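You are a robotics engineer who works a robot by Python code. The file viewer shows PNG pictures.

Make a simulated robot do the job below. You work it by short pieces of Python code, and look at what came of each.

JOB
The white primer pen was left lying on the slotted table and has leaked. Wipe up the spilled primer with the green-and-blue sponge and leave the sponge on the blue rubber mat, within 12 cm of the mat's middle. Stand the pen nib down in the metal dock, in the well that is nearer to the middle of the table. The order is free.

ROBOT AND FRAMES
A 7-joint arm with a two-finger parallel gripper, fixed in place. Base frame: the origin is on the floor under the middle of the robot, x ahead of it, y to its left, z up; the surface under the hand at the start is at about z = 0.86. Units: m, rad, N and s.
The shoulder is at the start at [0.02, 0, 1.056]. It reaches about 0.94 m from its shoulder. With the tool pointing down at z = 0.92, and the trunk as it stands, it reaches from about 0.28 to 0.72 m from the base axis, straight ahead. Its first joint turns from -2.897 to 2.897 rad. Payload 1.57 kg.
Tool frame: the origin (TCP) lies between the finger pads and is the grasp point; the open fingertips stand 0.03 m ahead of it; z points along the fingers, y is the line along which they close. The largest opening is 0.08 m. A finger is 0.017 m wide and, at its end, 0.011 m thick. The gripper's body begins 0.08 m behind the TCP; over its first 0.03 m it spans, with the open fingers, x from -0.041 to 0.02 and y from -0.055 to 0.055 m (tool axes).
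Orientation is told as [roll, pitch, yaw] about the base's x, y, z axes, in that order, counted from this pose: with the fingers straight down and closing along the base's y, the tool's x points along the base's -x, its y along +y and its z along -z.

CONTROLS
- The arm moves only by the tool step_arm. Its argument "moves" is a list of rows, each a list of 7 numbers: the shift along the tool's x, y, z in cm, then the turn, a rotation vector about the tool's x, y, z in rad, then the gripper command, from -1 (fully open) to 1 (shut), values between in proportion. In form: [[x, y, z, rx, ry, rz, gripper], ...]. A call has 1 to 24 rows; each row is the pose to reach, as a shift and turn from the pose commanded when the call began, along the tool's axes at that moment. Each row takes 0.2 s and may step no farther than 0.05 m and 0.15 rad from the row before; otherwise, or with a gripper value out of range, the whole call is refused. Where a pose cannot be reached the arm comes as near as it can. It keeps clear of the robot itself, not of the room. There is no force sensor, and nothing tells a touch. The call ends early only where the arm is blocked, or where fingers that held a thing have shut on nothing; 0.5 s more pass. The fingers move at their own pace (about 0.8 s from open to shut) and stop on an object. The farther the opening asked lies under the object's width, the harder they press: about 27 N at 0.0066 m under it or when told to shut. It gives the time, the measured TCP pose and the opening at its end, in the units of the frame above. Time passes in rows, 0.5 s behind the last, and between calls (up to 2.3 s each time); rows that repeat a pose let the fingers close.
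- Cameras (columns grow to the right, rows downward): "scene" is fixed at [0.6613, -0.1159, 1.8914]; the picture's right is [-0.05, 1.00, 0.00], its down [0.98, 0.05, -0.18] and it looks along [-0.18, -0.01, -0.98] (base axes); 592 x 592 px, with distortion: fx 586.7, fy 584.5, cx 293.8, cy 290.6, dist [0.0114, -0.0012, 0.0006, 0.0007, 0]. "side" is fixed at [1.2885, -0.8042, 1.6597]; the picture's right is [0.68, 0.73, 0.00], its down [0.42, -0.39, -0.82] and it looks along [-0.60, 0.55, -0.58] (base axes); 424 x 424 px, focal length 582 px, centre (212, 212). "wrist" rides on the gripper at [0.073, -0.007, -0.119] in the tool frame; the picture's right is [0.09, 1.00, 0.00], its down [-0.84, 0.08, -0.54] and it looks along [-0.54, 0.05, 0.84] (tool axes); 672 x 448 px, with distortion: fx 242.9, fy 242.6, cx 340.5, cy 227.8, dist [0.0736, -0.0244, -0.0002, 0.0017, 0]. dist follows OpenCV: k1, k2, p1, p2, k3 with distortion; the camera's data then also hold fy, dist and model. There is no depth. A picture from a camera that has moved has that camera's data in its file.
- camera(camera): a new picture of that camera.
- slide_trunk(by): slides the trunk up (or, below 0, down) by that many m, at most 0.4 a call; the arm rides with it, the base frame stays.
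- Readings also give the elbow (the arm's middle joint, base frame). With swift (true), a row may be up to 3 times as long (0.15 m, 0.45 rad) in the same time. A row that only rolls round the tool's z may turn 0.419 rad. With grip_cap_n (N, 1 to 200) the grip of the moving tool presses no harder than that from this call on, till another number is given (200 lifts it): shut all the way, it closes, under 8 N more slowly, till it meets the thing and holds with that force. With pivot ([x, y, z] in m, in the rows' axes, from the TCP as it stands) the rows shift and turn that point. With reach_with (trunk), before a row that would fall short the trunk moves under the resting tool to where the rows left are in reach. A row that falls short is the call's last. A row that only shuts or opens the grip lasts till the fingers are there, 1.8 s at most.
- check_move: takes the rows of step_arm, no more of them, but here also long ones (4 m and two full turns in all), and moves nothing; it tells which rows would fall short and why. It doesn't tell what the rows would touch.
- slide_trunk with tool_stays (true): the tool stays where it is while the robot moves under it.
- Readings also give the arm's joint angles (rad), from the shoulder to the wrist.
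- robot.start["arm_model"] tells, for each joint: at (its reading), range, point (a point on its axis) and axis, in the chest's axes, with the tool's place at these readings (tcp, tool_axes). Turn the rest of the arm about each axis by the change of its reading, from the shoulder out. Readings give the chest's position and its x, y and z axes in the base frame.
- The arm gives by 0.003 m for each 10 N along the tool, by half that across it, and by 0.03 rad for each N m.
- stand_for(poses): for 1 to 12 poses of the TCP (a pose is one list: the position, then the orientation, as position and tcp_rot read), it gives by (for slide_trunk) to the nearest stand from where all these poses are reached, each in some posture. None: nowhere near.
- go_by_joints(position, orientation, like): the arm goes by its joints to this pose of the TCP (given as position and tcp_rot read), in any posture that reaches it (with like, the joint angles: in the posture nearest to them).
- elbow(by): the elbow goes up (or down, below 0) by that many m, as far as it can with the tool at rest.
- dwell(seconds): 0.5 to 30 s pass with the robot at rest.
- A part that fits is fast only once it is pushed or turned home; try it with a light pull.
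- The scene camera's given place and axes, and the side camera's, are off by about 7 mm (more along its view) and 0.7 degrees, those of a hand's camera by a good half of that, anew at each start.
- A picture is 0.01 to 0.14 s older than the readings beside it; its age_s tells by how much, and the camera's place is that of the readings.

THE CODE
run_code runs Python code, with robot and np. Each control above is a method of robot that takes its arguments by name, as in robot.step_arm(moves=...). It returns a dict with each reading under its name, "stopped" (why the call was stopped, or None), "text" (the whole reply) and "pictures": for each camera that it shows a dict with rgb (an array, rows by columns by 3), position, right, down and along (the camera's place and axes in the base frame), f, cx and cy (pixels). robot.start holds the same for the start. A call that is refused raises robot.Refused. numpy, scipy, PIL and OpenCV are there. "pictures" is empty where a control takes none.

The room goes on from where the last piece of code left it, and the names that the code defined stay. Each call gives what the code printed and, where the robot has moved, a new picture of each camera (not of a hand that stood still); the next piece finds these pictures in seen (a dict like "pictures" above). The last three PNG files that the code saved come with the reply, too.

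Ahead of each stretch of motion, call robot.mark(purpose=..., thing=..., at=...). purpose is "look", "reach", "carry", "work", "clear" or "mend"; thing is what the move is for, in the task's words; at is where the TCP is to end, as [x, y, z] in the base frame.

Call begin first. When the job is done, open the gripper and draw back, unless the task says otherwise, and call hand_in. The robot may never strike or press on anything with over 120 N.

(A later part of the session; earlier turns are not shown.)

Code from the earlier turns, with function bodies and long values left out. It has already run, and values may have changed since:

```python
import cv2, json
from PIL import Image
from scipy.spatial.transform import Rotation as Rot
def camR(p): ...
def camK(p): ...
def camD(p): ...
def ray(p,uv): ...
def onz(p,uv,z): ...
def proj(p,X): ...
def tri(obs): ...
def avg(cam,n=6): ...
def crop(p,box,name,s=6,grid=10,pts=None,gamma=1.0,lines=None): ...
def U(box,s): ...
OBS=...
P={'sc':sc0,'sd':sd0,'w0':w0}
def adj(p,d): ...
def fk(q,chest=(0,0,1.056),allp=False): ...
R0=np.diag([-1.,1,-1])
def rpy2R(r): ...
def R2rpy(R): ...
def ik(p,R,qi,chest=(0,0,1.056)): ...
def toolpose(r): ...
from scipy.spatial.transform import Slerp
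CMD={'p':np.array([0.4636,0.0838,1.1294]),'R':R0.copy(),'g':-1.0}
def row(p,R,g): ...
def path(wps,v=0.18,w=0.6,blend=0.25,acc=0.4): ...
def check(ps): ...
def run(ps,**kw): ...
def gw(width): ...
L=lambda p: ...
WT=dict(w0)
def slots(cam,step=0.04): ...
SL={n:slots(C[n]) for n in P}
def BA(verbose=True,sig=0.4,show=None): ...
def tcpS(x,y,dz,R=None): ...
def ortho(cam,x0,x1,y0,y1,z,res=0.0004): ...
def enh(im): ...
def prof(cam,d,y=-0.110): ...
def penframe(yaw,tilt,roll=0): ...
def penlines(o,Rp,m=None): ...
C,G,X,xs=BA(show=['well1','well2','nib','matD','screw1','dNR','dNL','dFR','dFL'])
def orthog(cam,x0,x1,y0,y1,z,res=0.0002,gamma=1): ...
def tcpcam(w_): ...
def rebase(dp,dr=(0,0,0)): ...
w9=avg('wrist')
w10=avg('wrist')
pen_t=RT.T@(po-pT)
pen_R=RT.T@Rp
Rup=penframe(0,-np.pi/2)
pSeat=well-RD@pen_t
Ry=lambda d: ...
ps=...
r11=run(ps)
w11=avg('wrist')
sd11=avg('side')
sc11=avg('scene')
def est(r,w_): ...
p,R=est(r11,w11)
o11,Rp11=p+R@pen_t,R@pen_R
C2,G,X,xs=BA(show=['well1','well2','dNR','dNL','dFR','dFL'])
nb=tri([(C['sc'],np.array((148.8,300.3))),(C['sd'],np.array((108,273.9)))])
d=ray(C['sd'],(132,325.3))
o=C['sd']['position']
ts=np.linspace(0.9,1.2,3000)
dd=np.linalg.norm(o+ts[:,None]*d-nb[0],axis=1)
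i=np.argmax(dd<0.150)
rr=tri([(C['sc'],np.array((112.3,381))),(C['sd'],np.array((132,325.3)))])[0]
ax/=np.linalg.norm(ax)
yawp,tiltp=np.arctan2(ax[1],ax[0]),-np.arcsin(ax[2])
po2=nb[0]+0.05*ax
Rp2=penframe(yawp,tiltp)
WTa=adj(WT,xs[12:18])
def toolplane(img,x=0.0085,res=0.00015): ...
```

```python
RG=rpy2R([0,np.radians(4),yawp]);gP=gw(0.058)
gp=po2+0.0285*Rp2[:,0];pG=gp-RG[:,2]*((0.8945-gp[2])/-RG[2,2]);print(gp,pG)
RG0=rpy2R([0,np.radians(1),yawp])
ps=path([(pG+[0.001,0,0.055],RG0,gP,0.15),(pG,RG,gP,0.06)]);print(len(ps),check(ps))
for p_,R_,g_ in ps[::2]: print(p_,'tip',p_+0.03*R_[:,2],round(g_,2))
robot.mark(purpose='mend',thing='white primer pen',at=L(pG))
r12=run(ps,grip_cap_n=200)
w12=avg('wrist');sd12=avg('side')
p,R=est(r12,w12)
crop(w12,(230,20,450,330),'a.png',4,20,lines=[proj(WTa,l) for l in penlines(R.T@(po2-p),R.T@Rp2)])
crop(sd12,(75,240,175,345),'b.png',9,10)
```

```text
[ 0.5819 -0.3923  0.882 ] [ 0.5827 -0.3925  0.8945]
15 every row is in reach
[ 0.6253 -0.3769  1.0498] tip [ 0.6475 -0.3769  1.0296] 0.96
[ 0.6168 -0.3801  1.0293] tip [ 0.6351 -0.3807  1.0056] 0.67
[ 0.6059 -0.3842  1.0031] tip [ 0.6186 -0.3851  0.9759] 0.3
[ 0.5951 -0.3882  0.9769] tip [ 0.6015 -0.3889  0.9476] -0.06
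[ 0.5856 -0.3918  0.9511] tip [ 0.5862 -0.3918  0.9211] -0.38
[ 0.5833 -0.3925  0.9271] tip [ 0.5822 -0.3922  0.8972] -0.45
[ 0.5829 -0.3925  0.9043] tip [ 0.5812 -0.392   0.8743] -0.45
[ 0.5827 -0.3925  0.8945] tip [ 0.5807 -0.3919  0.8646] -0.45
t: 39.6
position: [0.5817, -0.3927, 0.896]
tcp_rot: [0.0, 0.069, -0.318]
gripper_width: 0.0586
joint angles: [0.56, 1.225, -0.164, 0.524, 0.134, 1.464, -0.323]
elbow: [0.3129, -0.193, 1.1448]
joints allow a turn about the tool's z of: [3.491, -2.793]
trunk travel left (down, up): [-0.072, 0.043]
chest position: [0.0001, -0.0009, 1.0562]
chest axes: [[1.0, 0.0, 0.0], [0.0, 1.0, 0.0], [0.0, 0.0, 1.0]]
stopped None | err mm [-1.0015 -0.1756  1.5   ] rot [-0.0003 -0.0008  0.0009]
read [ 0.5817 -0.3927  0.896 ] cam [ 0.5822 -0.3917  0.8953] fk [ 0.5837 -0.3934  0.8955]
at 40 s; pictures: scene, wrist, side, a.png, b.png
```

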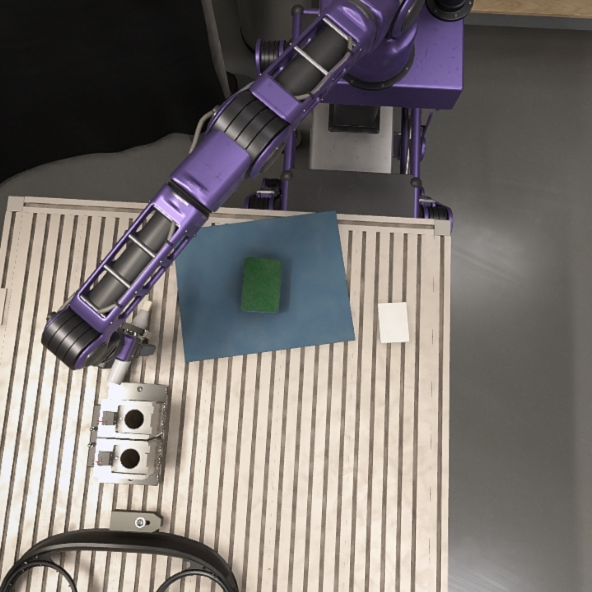

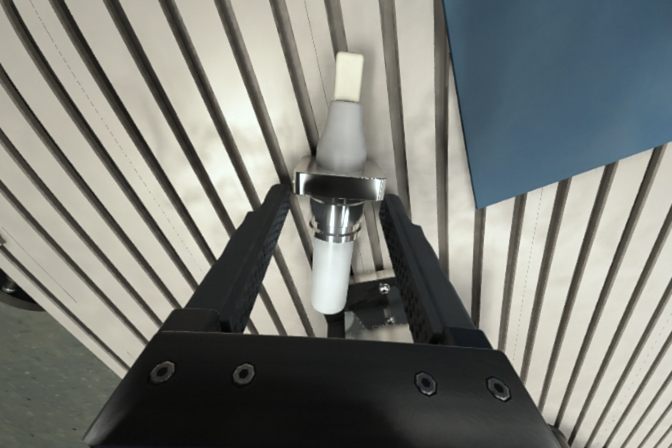

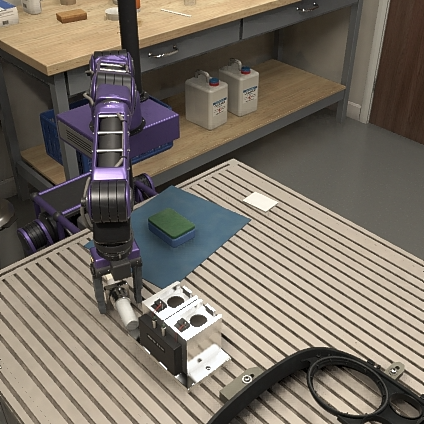

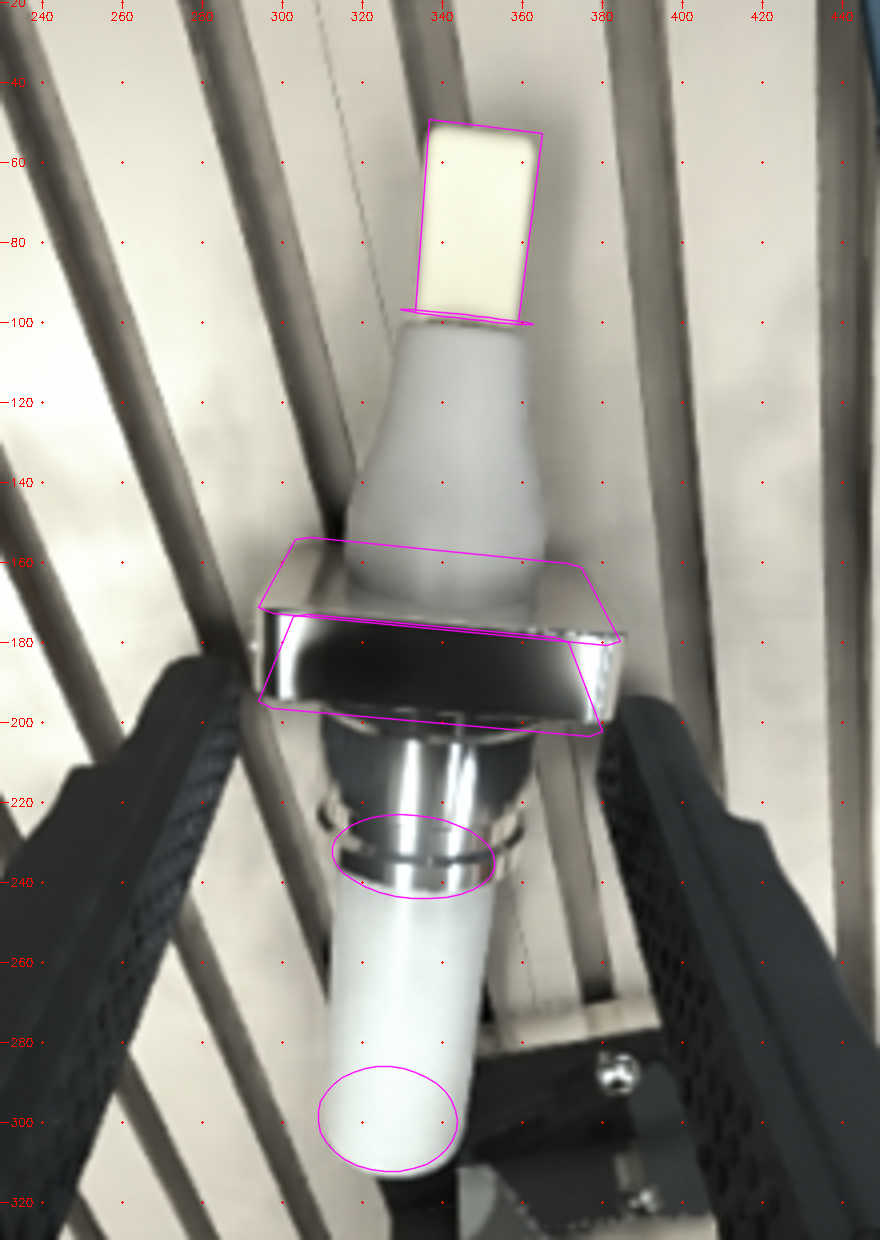

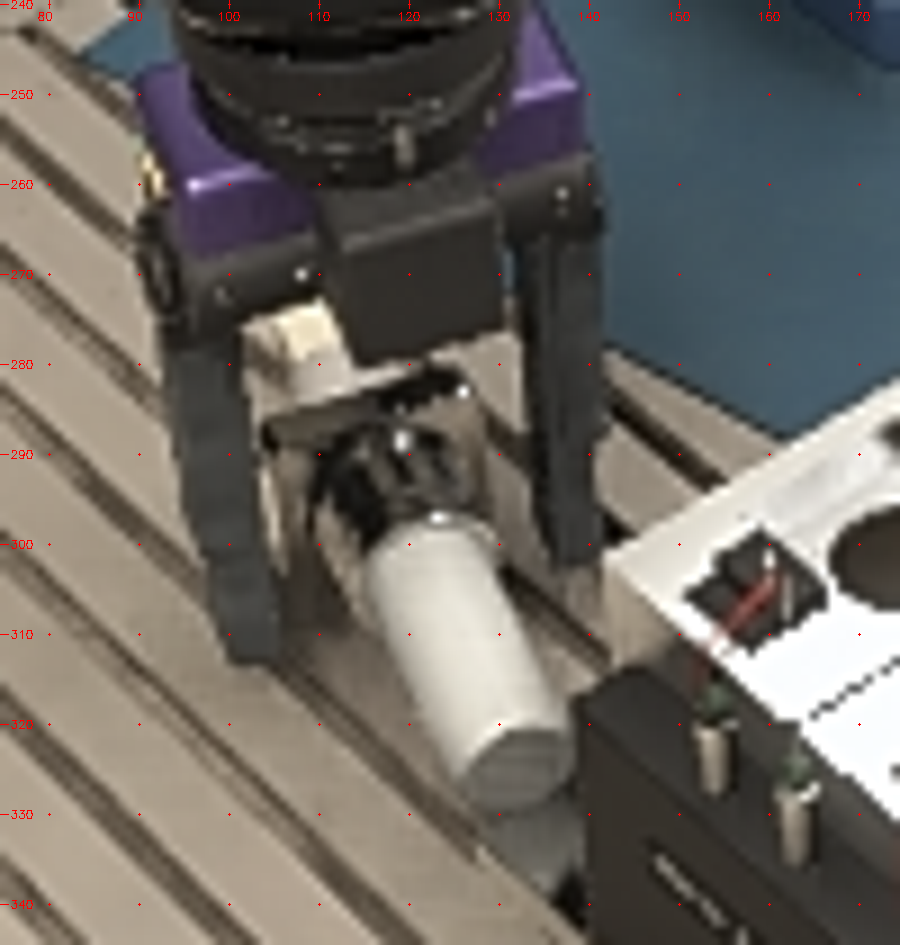

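```python
pG2=pG+[0,0,-0.001]
robot.mark(purpose='mend',thing='white primer pen',at=L(pG2))
r13=run([(pG2,RG,gw(0.046)),(pG2,RG,1.0)])
w13=avg('wrist');sd13=avg('side');p13,R13=est(r13,w13)
def g1(ps): return [(a_,b_,1.0) for a_,b_,c_ in ps]
pL=pG2+[-0.002,0.001,0.015]
robot.mark(purpose='carry',thing='white primer pen',at=L(pL))
r14=run(g1(path([(pL,RG,1,0.04)],acc=0.3)))
w14=avg('wrist');sd14=avg('side');p14,R14=est(r14,w14)
def pair(A,B,box,name,s=4,**k):
    crop(A,box,'t1.jpg',s,20,**k);crop(B,box,'t2.jpg',s,20,**k)
    Image.fromarray(np.hstack([np.array(Image.open('t1.jpg')),np.array(Image.open('t2.jpg'))])).save(name)
pair(w13,w14,(270,30,410,330),'a.png',lines=[proj(WTa,l) for l in penlines(R13.T@(po2-p13),R13.T@Rp2)])
pair(sd13,sd14,(85,240,165,345),'b.png',8)
```

```text
t: 40.3
position: [0.5834, -0.3931, 0.8949]
tcp_rot: [0.0, 0.069, -0.318]
gripper_width: 0.0318
joint angles: [0.56, 1.225, -0.164, 0.527, 0.134, 1.463, -0.323]
elbow: [0.3129, -0.193, 1.1448]
joints allow a turn about the tool's z of: [3.491, -2.793]
trunk travel left (down, up): [-0.072, 0.043]
chest position: [0.0001, -0.0009, 1.0562]
chest axes: [[1.0, 0.0, 0.0], [0.0, 1.0, 0.0], [0.0, 0.0, 1.0]]
stopped None | err mm [ 0.6985 -0.5756  1.4   ] rot [-0.0003 -0.0008  0.0009]
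read [ 0.5834 -0.3931  0.8949] cam [ 0.582  -0.3933  0.8946] fk [ 0.5831 -0.3932  0.8945]
t: 41.6
position: [0.5814, -0.3918, 0.9089]
tcp_rot: [0.0, 0.069, -0.318]
gripper_width: 0.0318
joint angles: [0.562, 1.201, -0.164, 0.532, 0.133, 1.48, -0.323]
elbow: [0.3118, -0.1931, 1.1539]
joints allow a turn about the tool's z of: [3.491, -2.793]
trunk travel left (down, up): [-0.072, 0.043]
chest position: [0.0002, -0.0009, 1.0562]
chest axes: [[1.0, 0.0, -0.0001], [0.0, 1.0, 0.0], [0.0001, 0.0, 1.0]]
stopped None | err mm [ 0.6985 -0.2756  0.4   ] rot [-0.0003 -0.0008  0.0009]
read [ 0.5814 -0.3918  0.9089] cam [ 0.5803 -0.3923  0.9094] fk [ 0.5813 -0.3937  0.9095]
at 42 s; pictures: scene, wrist, side, a.png, b.png
```

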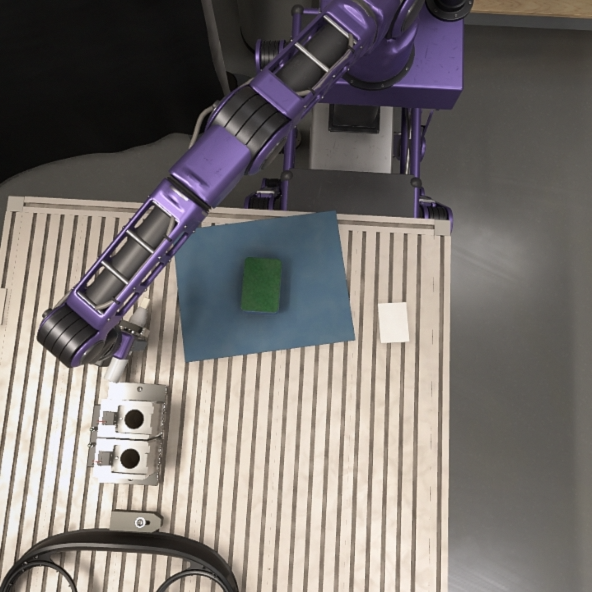

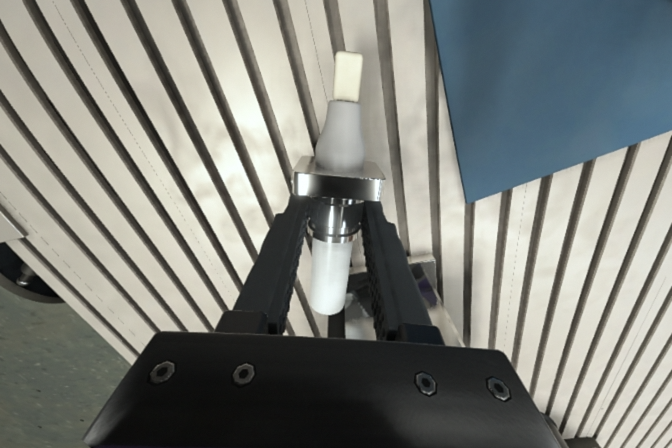

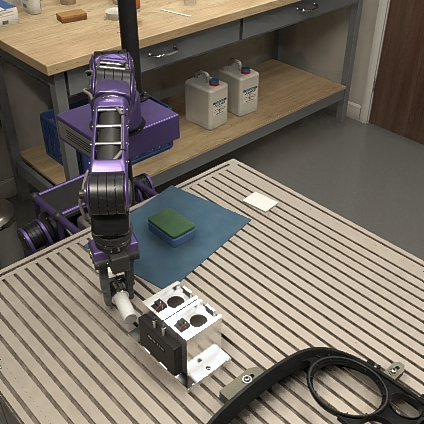

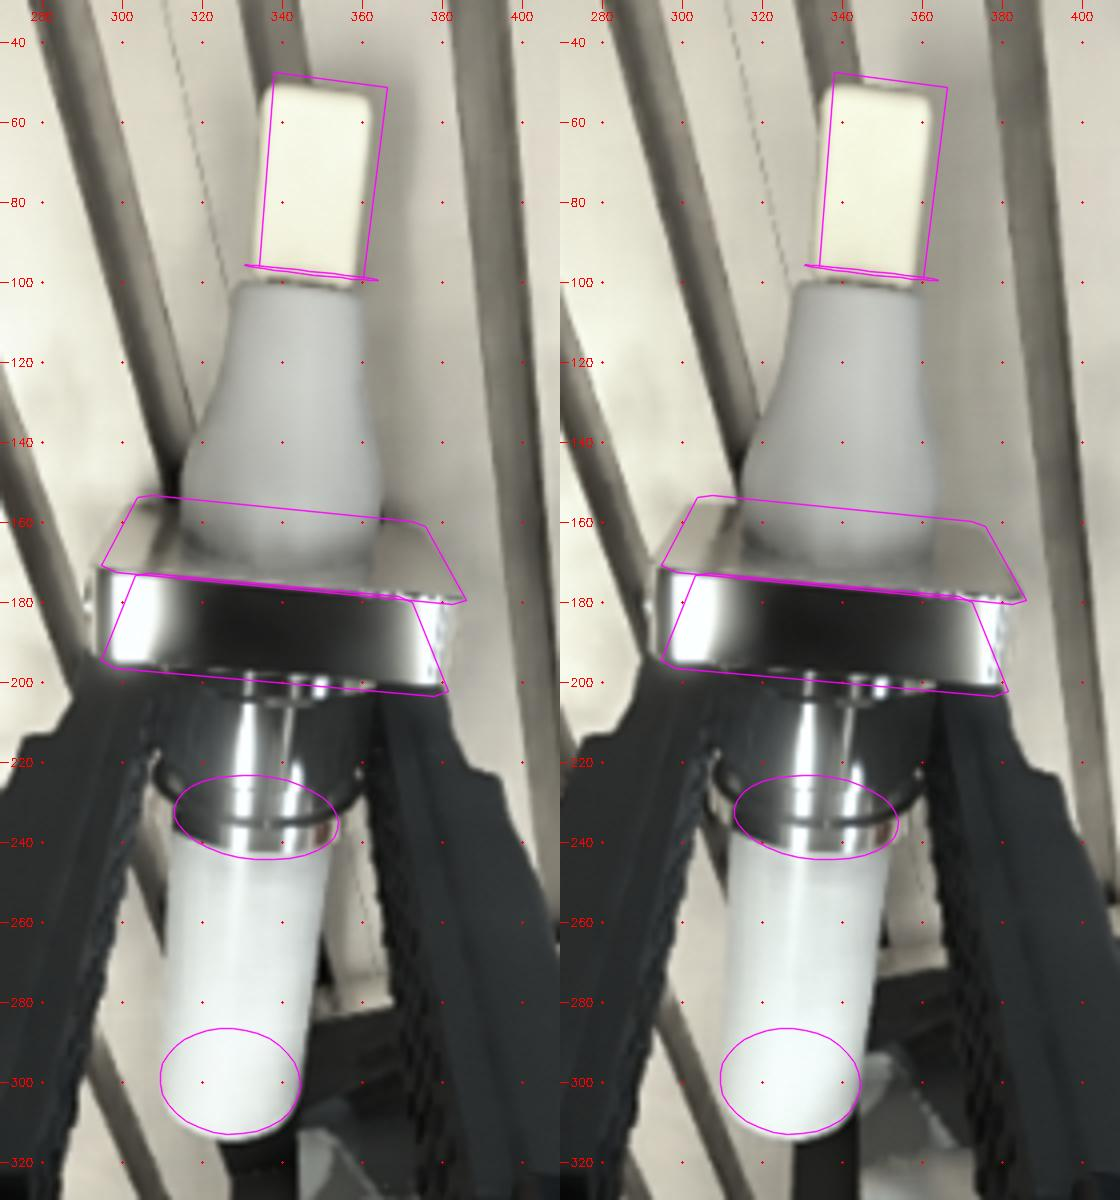

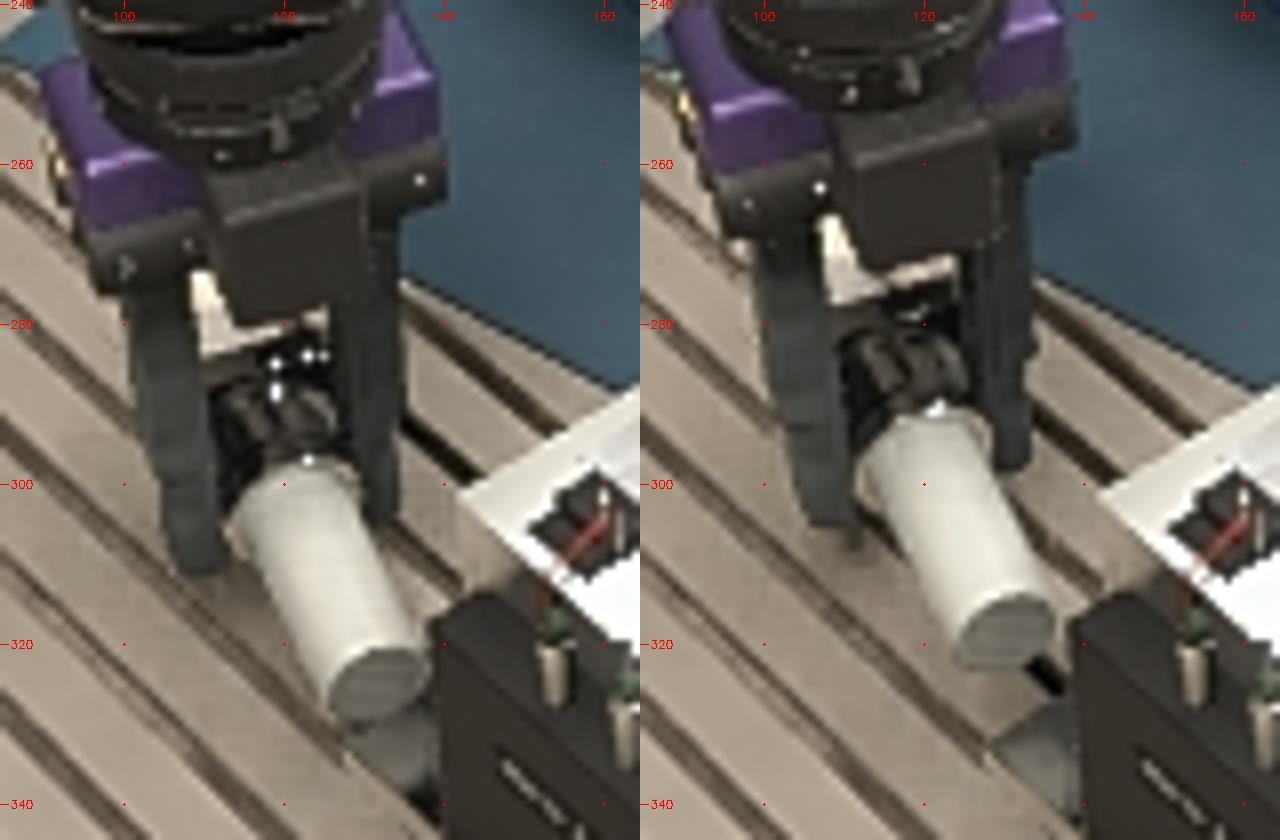

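```python
pen_t=R13.T@(po2-p13);pen_R=R13.T@Rp2;print(pen_t,pen_R)
pen_t=np.array([pen_t[0]-0.0003,0.0,pen_t[2]+0.0005])
e=Rot.from_matrix(R0.T@pen_R).as_euler('xyz');print(np.degrees(e))
pen_R=R0@Rot.from_euler('xyz',[0,e[1],np.radians(0.3)]).as_matrix()
RD=Rup@pen_R.T;well=np.array([0.7659,-0.3568,0.9436]);pSeat=well-RD@pen_t;pH=pSeat+[0,0,0.072];print(pSeat,RD)
Rmid=Slerp([0,1],Rot.from_matrix([RG,RD]))
pm=np.array([0.612,-0.376,1.012])
ps=g1(path([(pL+[-0.002,0.002,0.025],Rmid(0.06).as_matrix(),1,0.07),(pm,Rmid(0.55).as_matrix(),1,0.1)],w=0.42));print(len(ps),check(ps))
robot.mark(purpose='carry',thing='white primer pen to the dock well nearer the middle of the table',at=L(pSeat))
r15=run(ps)
w15=avg('wrist')
pair(w14,w15,(270,30,410,330),'a.png',lines=[proj(WTa,l) for l in penlines(pen_t,pen_R)])
```

```text
[0.0288 0.0006 0.0145] [[-0.9979 -0.0014  0.0651]
 [-0.0013  1.      0.0005]
 [-0.0651  0.0004 -0.9979]]
[-0.024  -3.7298 -0.0766]
[ 0.7527 -0.3569  0.973 ] [[-0.0651  0.0003  0.9979]
 [ 0.0052  1.     -0.    ]
 [-0.9979  0.0052 -0.0651]]
14 every row is in reach
t: 44.8
position: [0.6117, -0.3784, 1.0124]
tcp_rot: [0.102, -0.794, -0.217]
gripper_width: 0.0318
joint angles: [0.941, 0.679, 0.358, 1.466, 0.585, 0.431, -1.021]
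elbow: [0.1793, -0.195, 1.3153]
joints allow a turn about the tool's z of: [4.363, -3.142]
trunk travel left (down, up): [-0.072, 0.043]
chest position: [0.0001, -0.001, 1.0562]
chest axes: [[1.0, 0.0, 0.0], [0.0, 1.0, 0.0001], [0.0, -0.0001, 1.0]]
stopped None | err mm [-0.3 -2.4  0.4] rot [ 0.003  -0.0001 -0.0011]
at 45 s; pictures: scene, wrist, side, a.png
```

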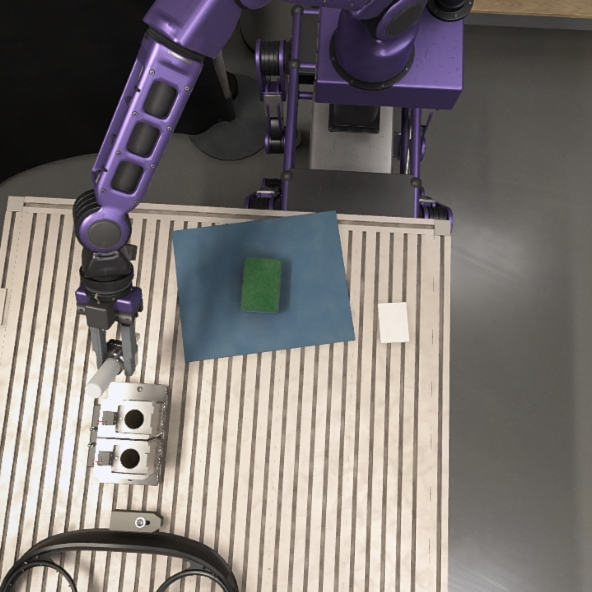

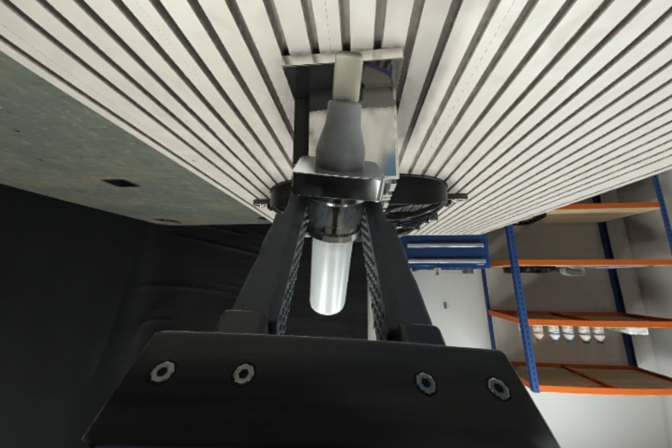

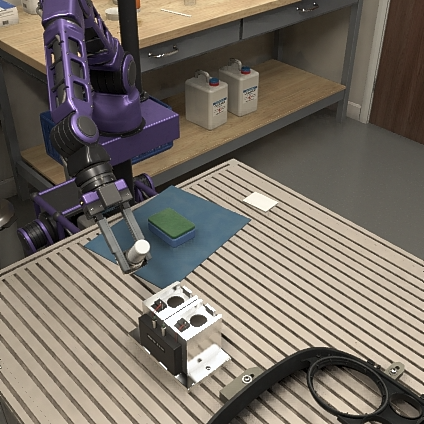

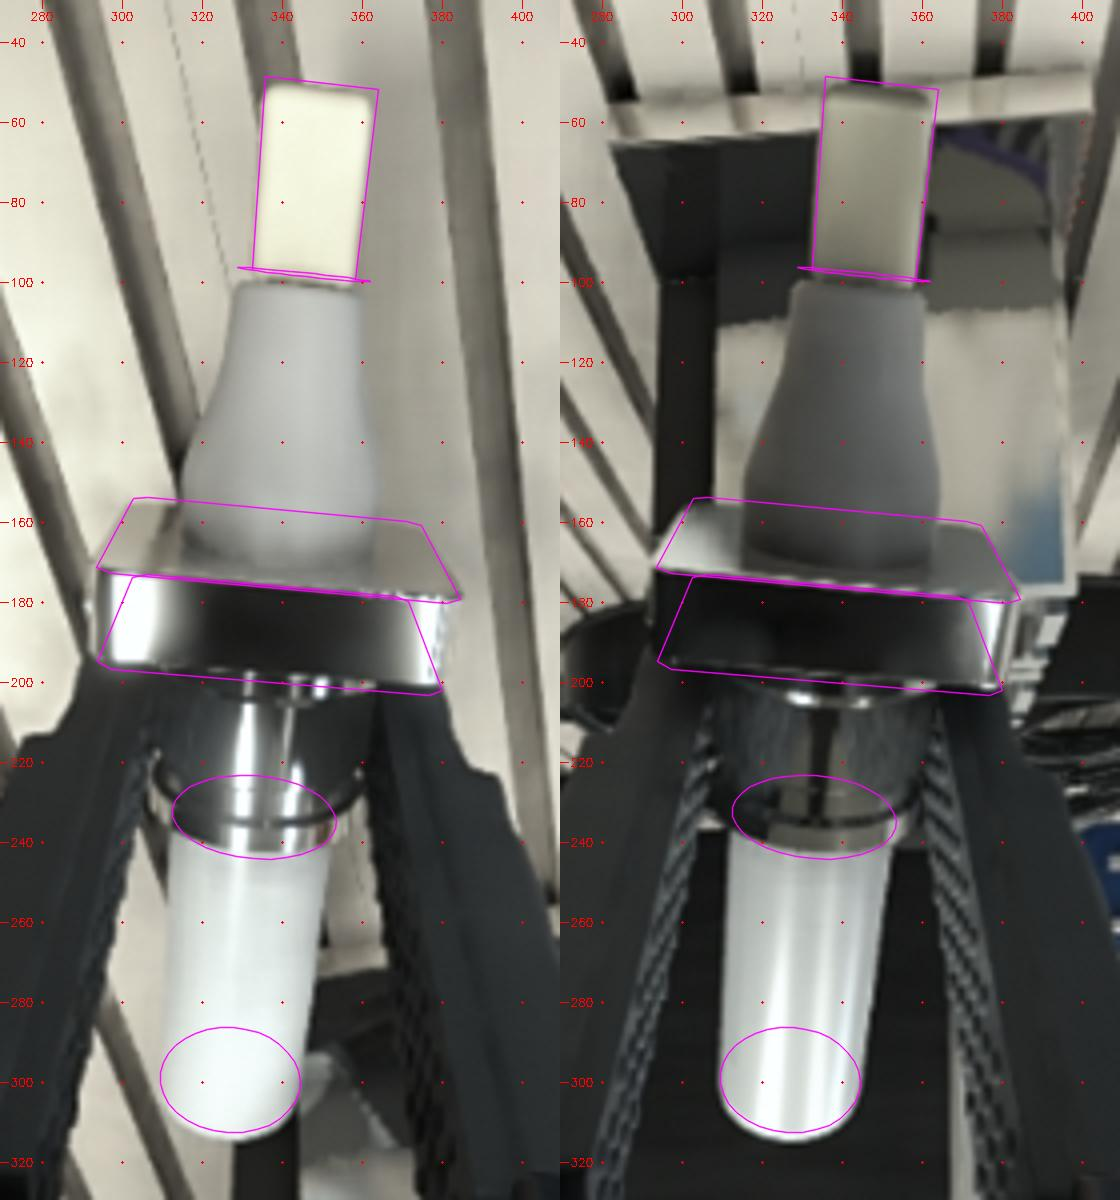

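```python
ps=g1(path([((0.665,-0.366,1.066),Rmid(0.80).as_matrix(),1,0.1),(pSeat+[-0.002,0,0.096],RD,1,0.1),(pH,RD,1,0.05)],w=0.42));print(len(ps),check(ps))
ok=True
for p_,R_,g_ in ps:
    n_=p_+R_@(pen_t+pen_R@[-0.05,0,0]);c_=p_+R_@[0.1,0,-0.125];print(n_,c_)
    if 0.655<n_[0]<0.755 and n_[2]<0.978: ok=False
    if c_[0]>0.66: ok=False
assert ok
r16=run(ps)
w16=avg('wrist');sd16=avg('side');sc16=avg('scene')
p,R=est(r16,w16);o16,Rp16=p+R@pen_t,R@pen_R;print(o16,Rp16)
crop(sd16,(150,220,260,350),'a.png',9,10,lines=[proj(C['sd'],l) for l in penlines(o16,Rp16)])
crop(sc16,(60,400,170,510),'b.png',9,10,lines=[proj(C['sc'],l) for l in penlines(o16,Rp16)])
crop(w16,(210,0,470,220),'c.png',4,20,lines=[proj(WTa,l) for l in penlines(pen_t,pen_R)])
```

```text
14 every row is in reach
[ 0.5748 -0.3655  0.9449] [ 0.4562 -0.3543  1.0274]
[ 0.5853 -0.3651  0.95  ] [ 0.4625 -0.3542  1.0262]
[ 0.6013 -0.3644  0.9581] [ 0.4729 -0.3542  1.0244]
[ 0.6184 -0.3636  0.967 ] [ 0.4849 -0.3543  1.0225]
[ 0.6358 -0.3628  0.9762] [ 0.4981 -0.3546  1.0206]
[ 0.6554 -0.3619  0.9833] [ 0.5145 -0.3549  1.0167]
[ 0.6786 -0.3609  0.9862] [ 0.5355 -0.3552  1.009 ]
[ 0.7038 -0.3597  0.9869] [ 0.5595 -0.3555  0.9992]
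[ 0.7292 -0.3585  0.9877] [ 0.5843 -0.3559  0.9897]
[ 0.751  -0.3575  0.9873] [ 0.6062 -0.3562  0.9804]
[ 0.7625 -0.3569  0.9824] [ 0.6181 -0.3564  0.9709]
[ 0.7652 -0.3568  0.9739] [ 0.6208 -0.3564  0.9616]
[ 0.7657 -0.3568  0.9676] [ 0.6213 -0.3564  0.9554]
[ 0.7659 -0.3568  0.9656] [ 0.6215 -0.3564  0.9533]
t: 47.9
position: [0.7519, -0.354, 1.0436]
tcp_rot: [0.122, -1.51, -0.125]
gripper_width: 0.0318
joint angles: [1.22, 1.513, 1.494, 1.243, 0.37, -0.023, -1.854]
elbow: [0.1761, -0.3248, 1.0744]
joints allow a turn about the tool's z of: [6.283, -3.491]
trunk travel left (down, up): [-0.072, 0.043]
chest position: [0.0002, -0.0009, 1.0562]
chest axes: [[1.0, 0.0, -0.0001], [0.0, 1.0, 0.0], [0.0001, 0.0, 1.0]]
stopped None | err mm [-0.842   2.949  -1.3817] rot [ 0.0022 -0.0048 -0.0029]
read [ 0.7519 -0.354   1.0436] cam [ 0.7531 -0.3551  1.0435] fk [ 0.7523 -0.3563  1.0446]
[ 0.7657 -0.355   1.0146] [[-0.0044  0.0028 -1.    ]
 [-0.0014  1.      0.0028]
 [ 1.      0.0014 -0.0044]]
at 48 s; pictures: scene, wrist, side, a.png, b.png, c.png
```

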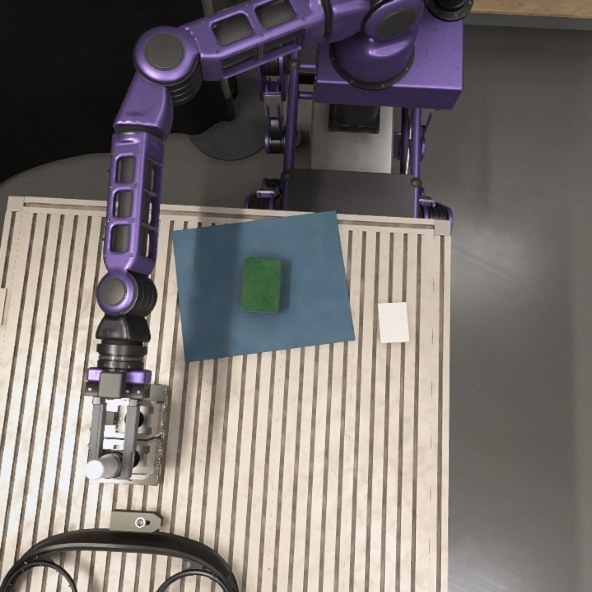

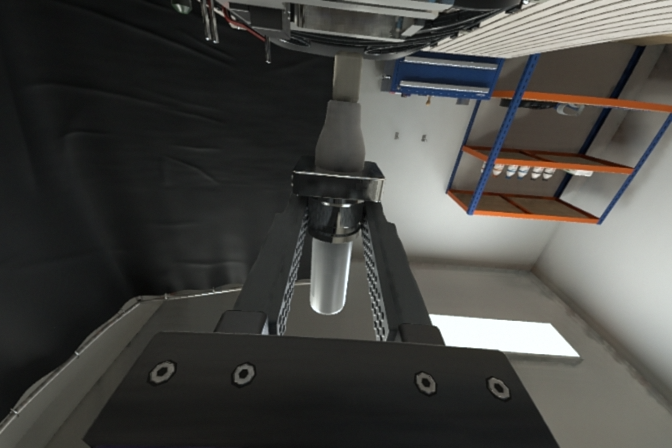

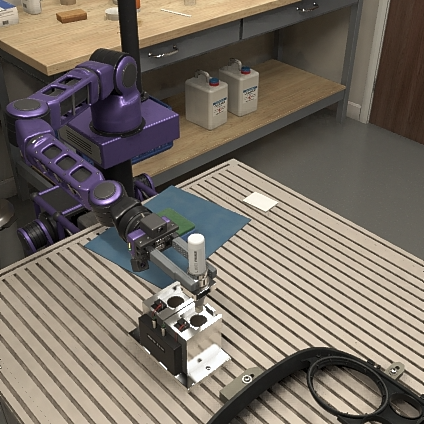

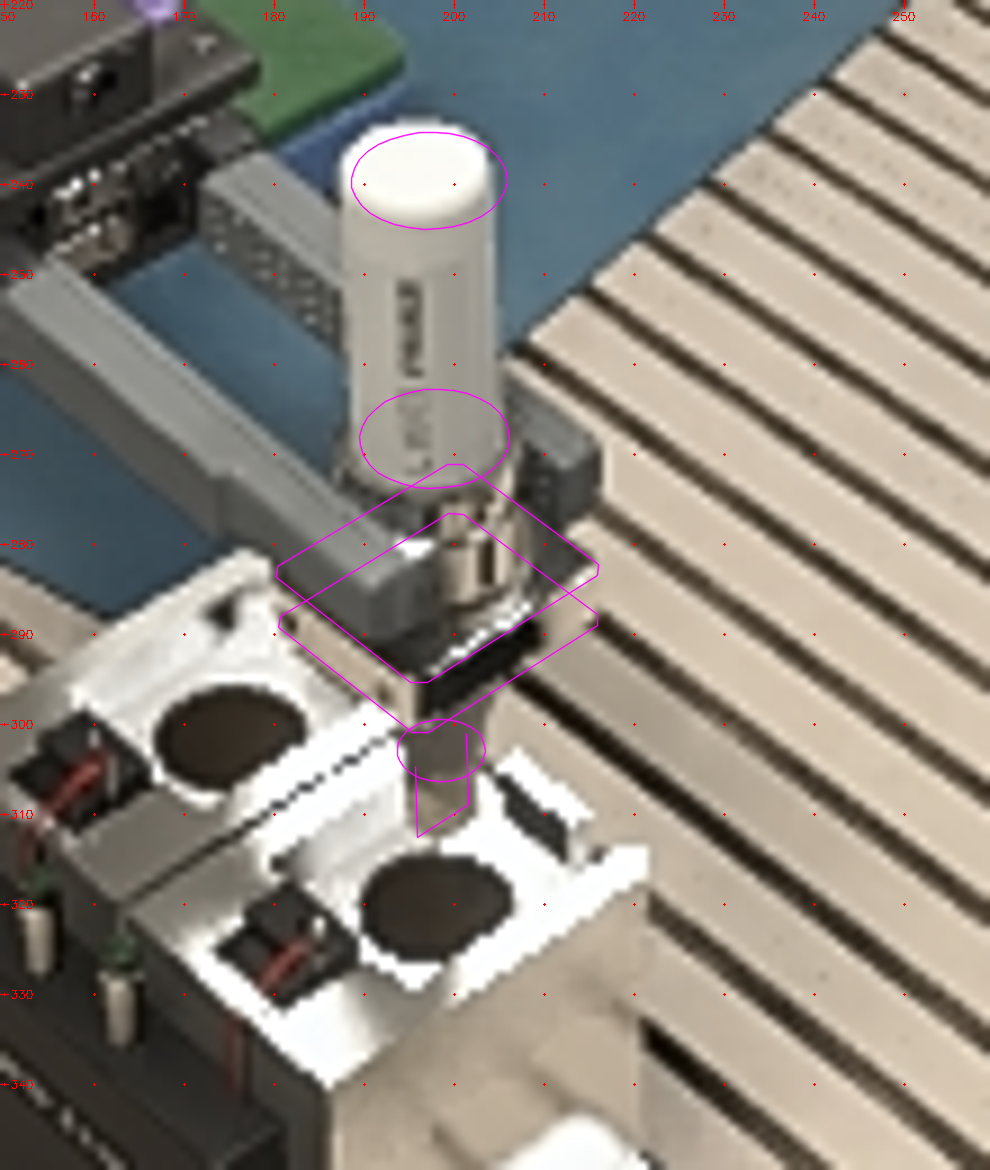

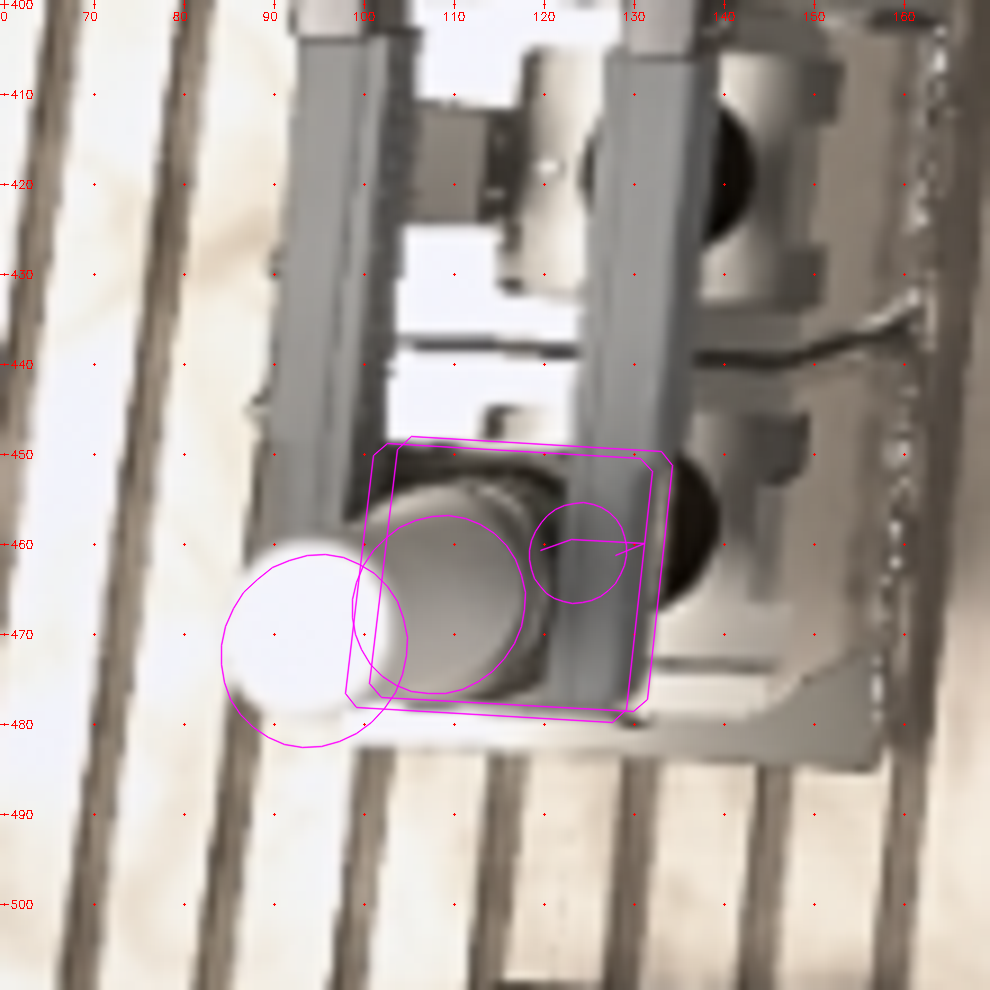

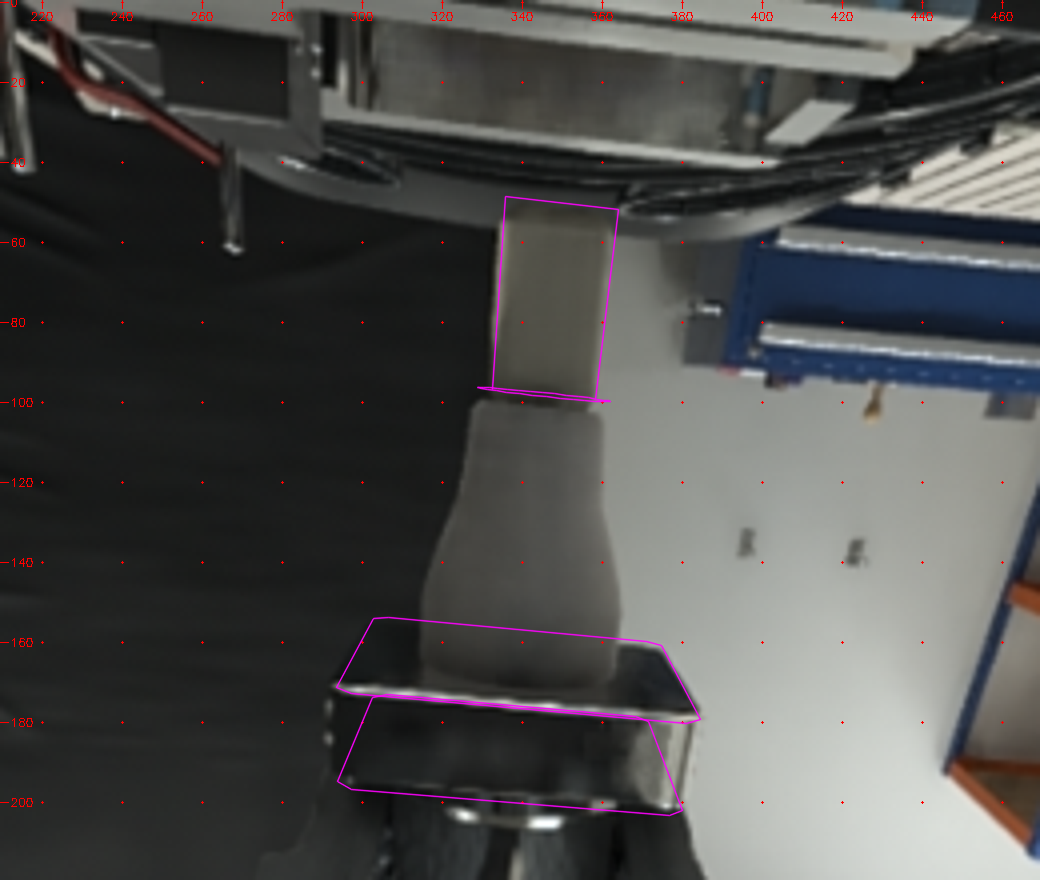

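```python
db=(0.73,0.80,-0.39,-0.32)
Image.fromarray(np.hstack([orthog(adj(sc16,xs[:6]),*db,z,res=0.00014,gamma=g_) for z,g_ in[(1.1146,4),(1.0266,1.2)]]+[orthog(C['sc'],*db,0.9561,res=0.00014,gamma=3)])).save('a.png')
Image.fromarray(np.hstack([orthog(adj(sd16,xs[6:12]),*db,z,res=0.00014,gamma=g_) for z,g_ in[(1.1146,2),(1.0266,1),(1.0146,1)]])).save('b.png')
crop(sd16,(172,228,228,330),'c.png',12,5)
```

```text
at 48 s; pictures: a.png, b.png, c.png
```

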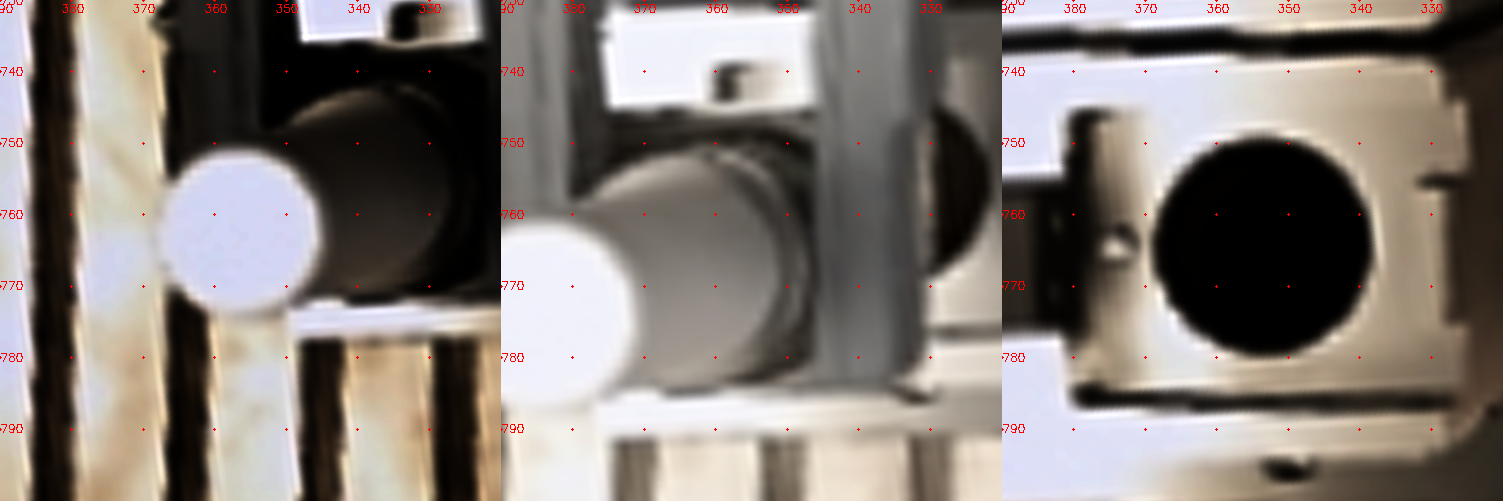

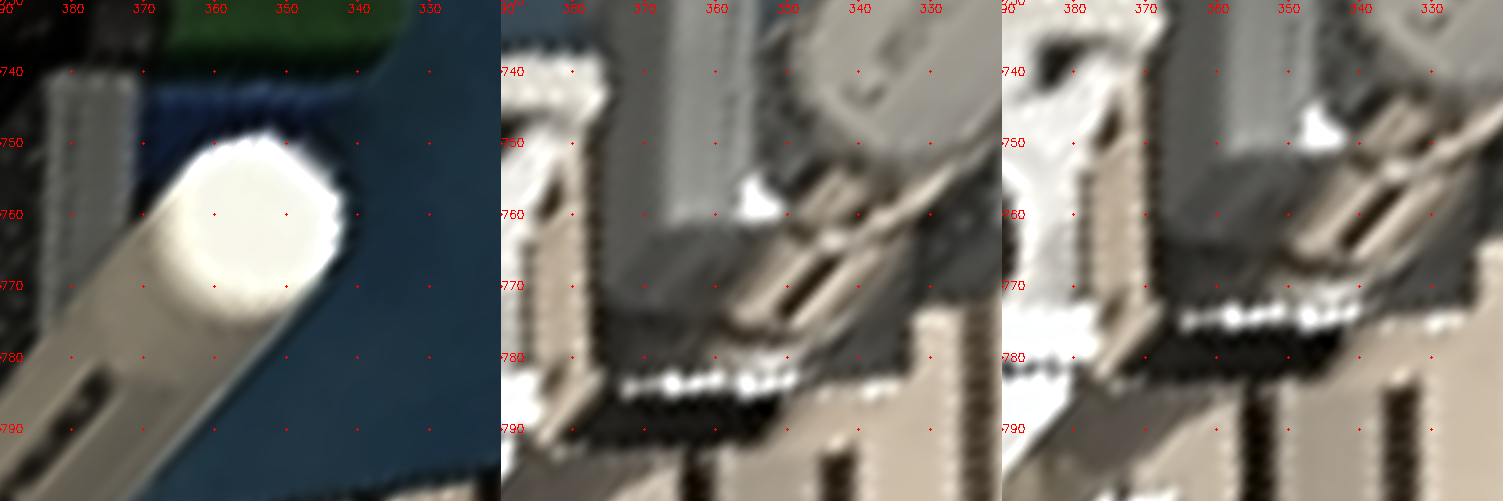

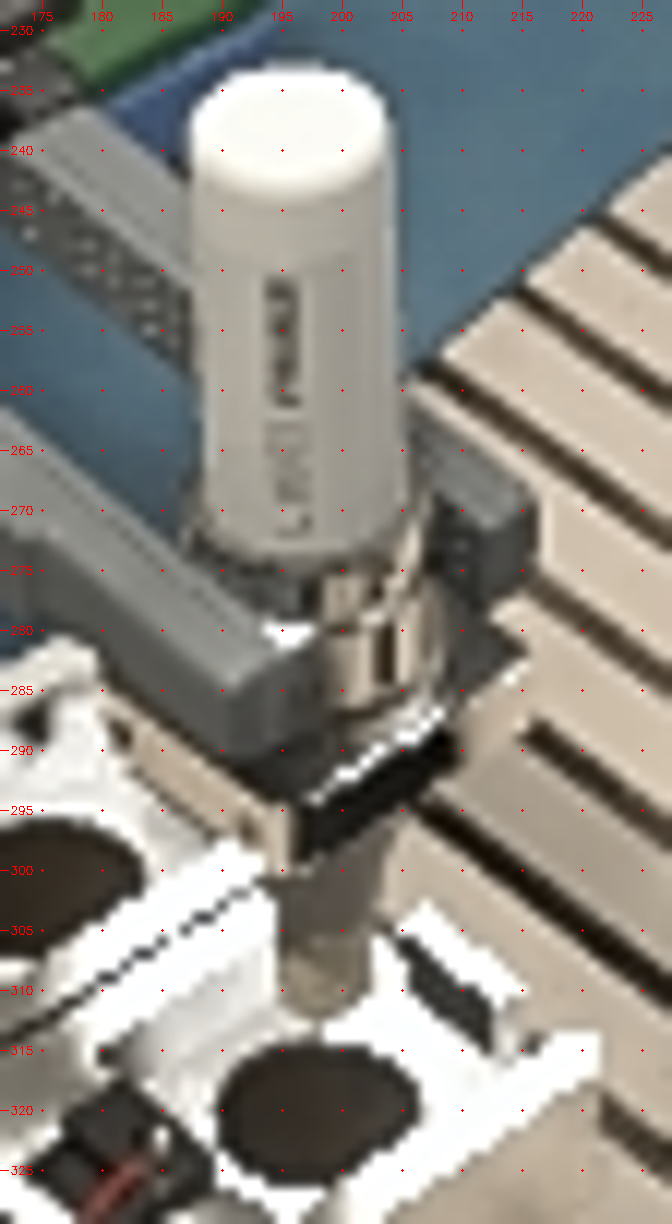

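```python
def nudge(dp,dr=(0,0,0)):
    Rn=Rot.from_rotvec(dr).as_matrix()@CMD['R'];c_=CMD['p']+CMD['R']@pen_t+np.array(dp)
    return c_-Rn@pen_t,Rn
pa,Ra=nudge([0.0007,-0.0015,-0.020],[0,0.024,0.001]);pb=pa+[0,0,-0.030]
ps=g1(path([(pa,Ra,1,0.045),(pb,Ra,1,0.04)],acc=0.3));print(len(ps),check(ps))
r17=run(ps)
w17=avg('wrist');sd17=avg('side');sc17=avg('scene')
p,R=est(r17,w17);o17,Rp17=p+R@pen_t,R@pen_R;print(o17,Rp17)
def views(sc,sd,z):
    Image.fromarray(np.vstack([np.hstack([orthog(adj(sc,xs[:6]),*db,z_,res=0.00014,gamma=g_) for z_,g_ in[(z+0.1009,4),(z+0.012,1.2),(0.9561,1.5)]]),
     np.hstack([orthog(adj(sd,xs[6:12]),*db,z_,res=0.00014,gamma=g_) for z_,g_ in[(z+0.1009,2),(z+0.012,1),(0.9561,1)]])])).save('a.png')
    crop(sd,(120,235,235,345),'b.png',9,10)
views(sc17,sd17,o17[2])
crop(w17,(130,60,520,330),'c.png',4,20,gamma=0.7)
```

```text
8 every row is in reach
t: 49.9
position: [0.7531, -0.3592, 0.9966]
tcp_rot: [0.073, -1.482, -0.076]
gripper_width: 0.0318
joint angles: [1.21, 1.59, 1.485, 1.216, 0.318, -0.009, -1.871]
elbow: [0.1818, -0.3235, 1.0471]
joints allow a turn about the tool's z of: [6.283, -4.189]
trunk travel left (down, up): [-0.072, 0.043]
chest position: [0.0001, -0.0009, 1.0562]
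chest axes: [[1.0, 0.0, 0.0], [0.0, 1.0, 0.0], [0.0, 0.0, 1.0]]
stopped None | err mm [-1.0511 -0.7382  1.311 ] rot [ 0.0012 -0.0005 -0.0038]
read [ 0.7531 -0.3592  0.9966] cam [ 0.7534 -0.3597  0.9954] fk [ 0.7537 -0.3592  0.996 ]
[ 0.7658 -0.3592  0.9663] [[ 0.0247  0.0029 -0.9997]
 [-0.0003  1.      0.0029]
 [ 0.9997  0.0002  0.0247]]
at 50 s; pictures: scene, wrist, side, a.png, b.png, c.png
```

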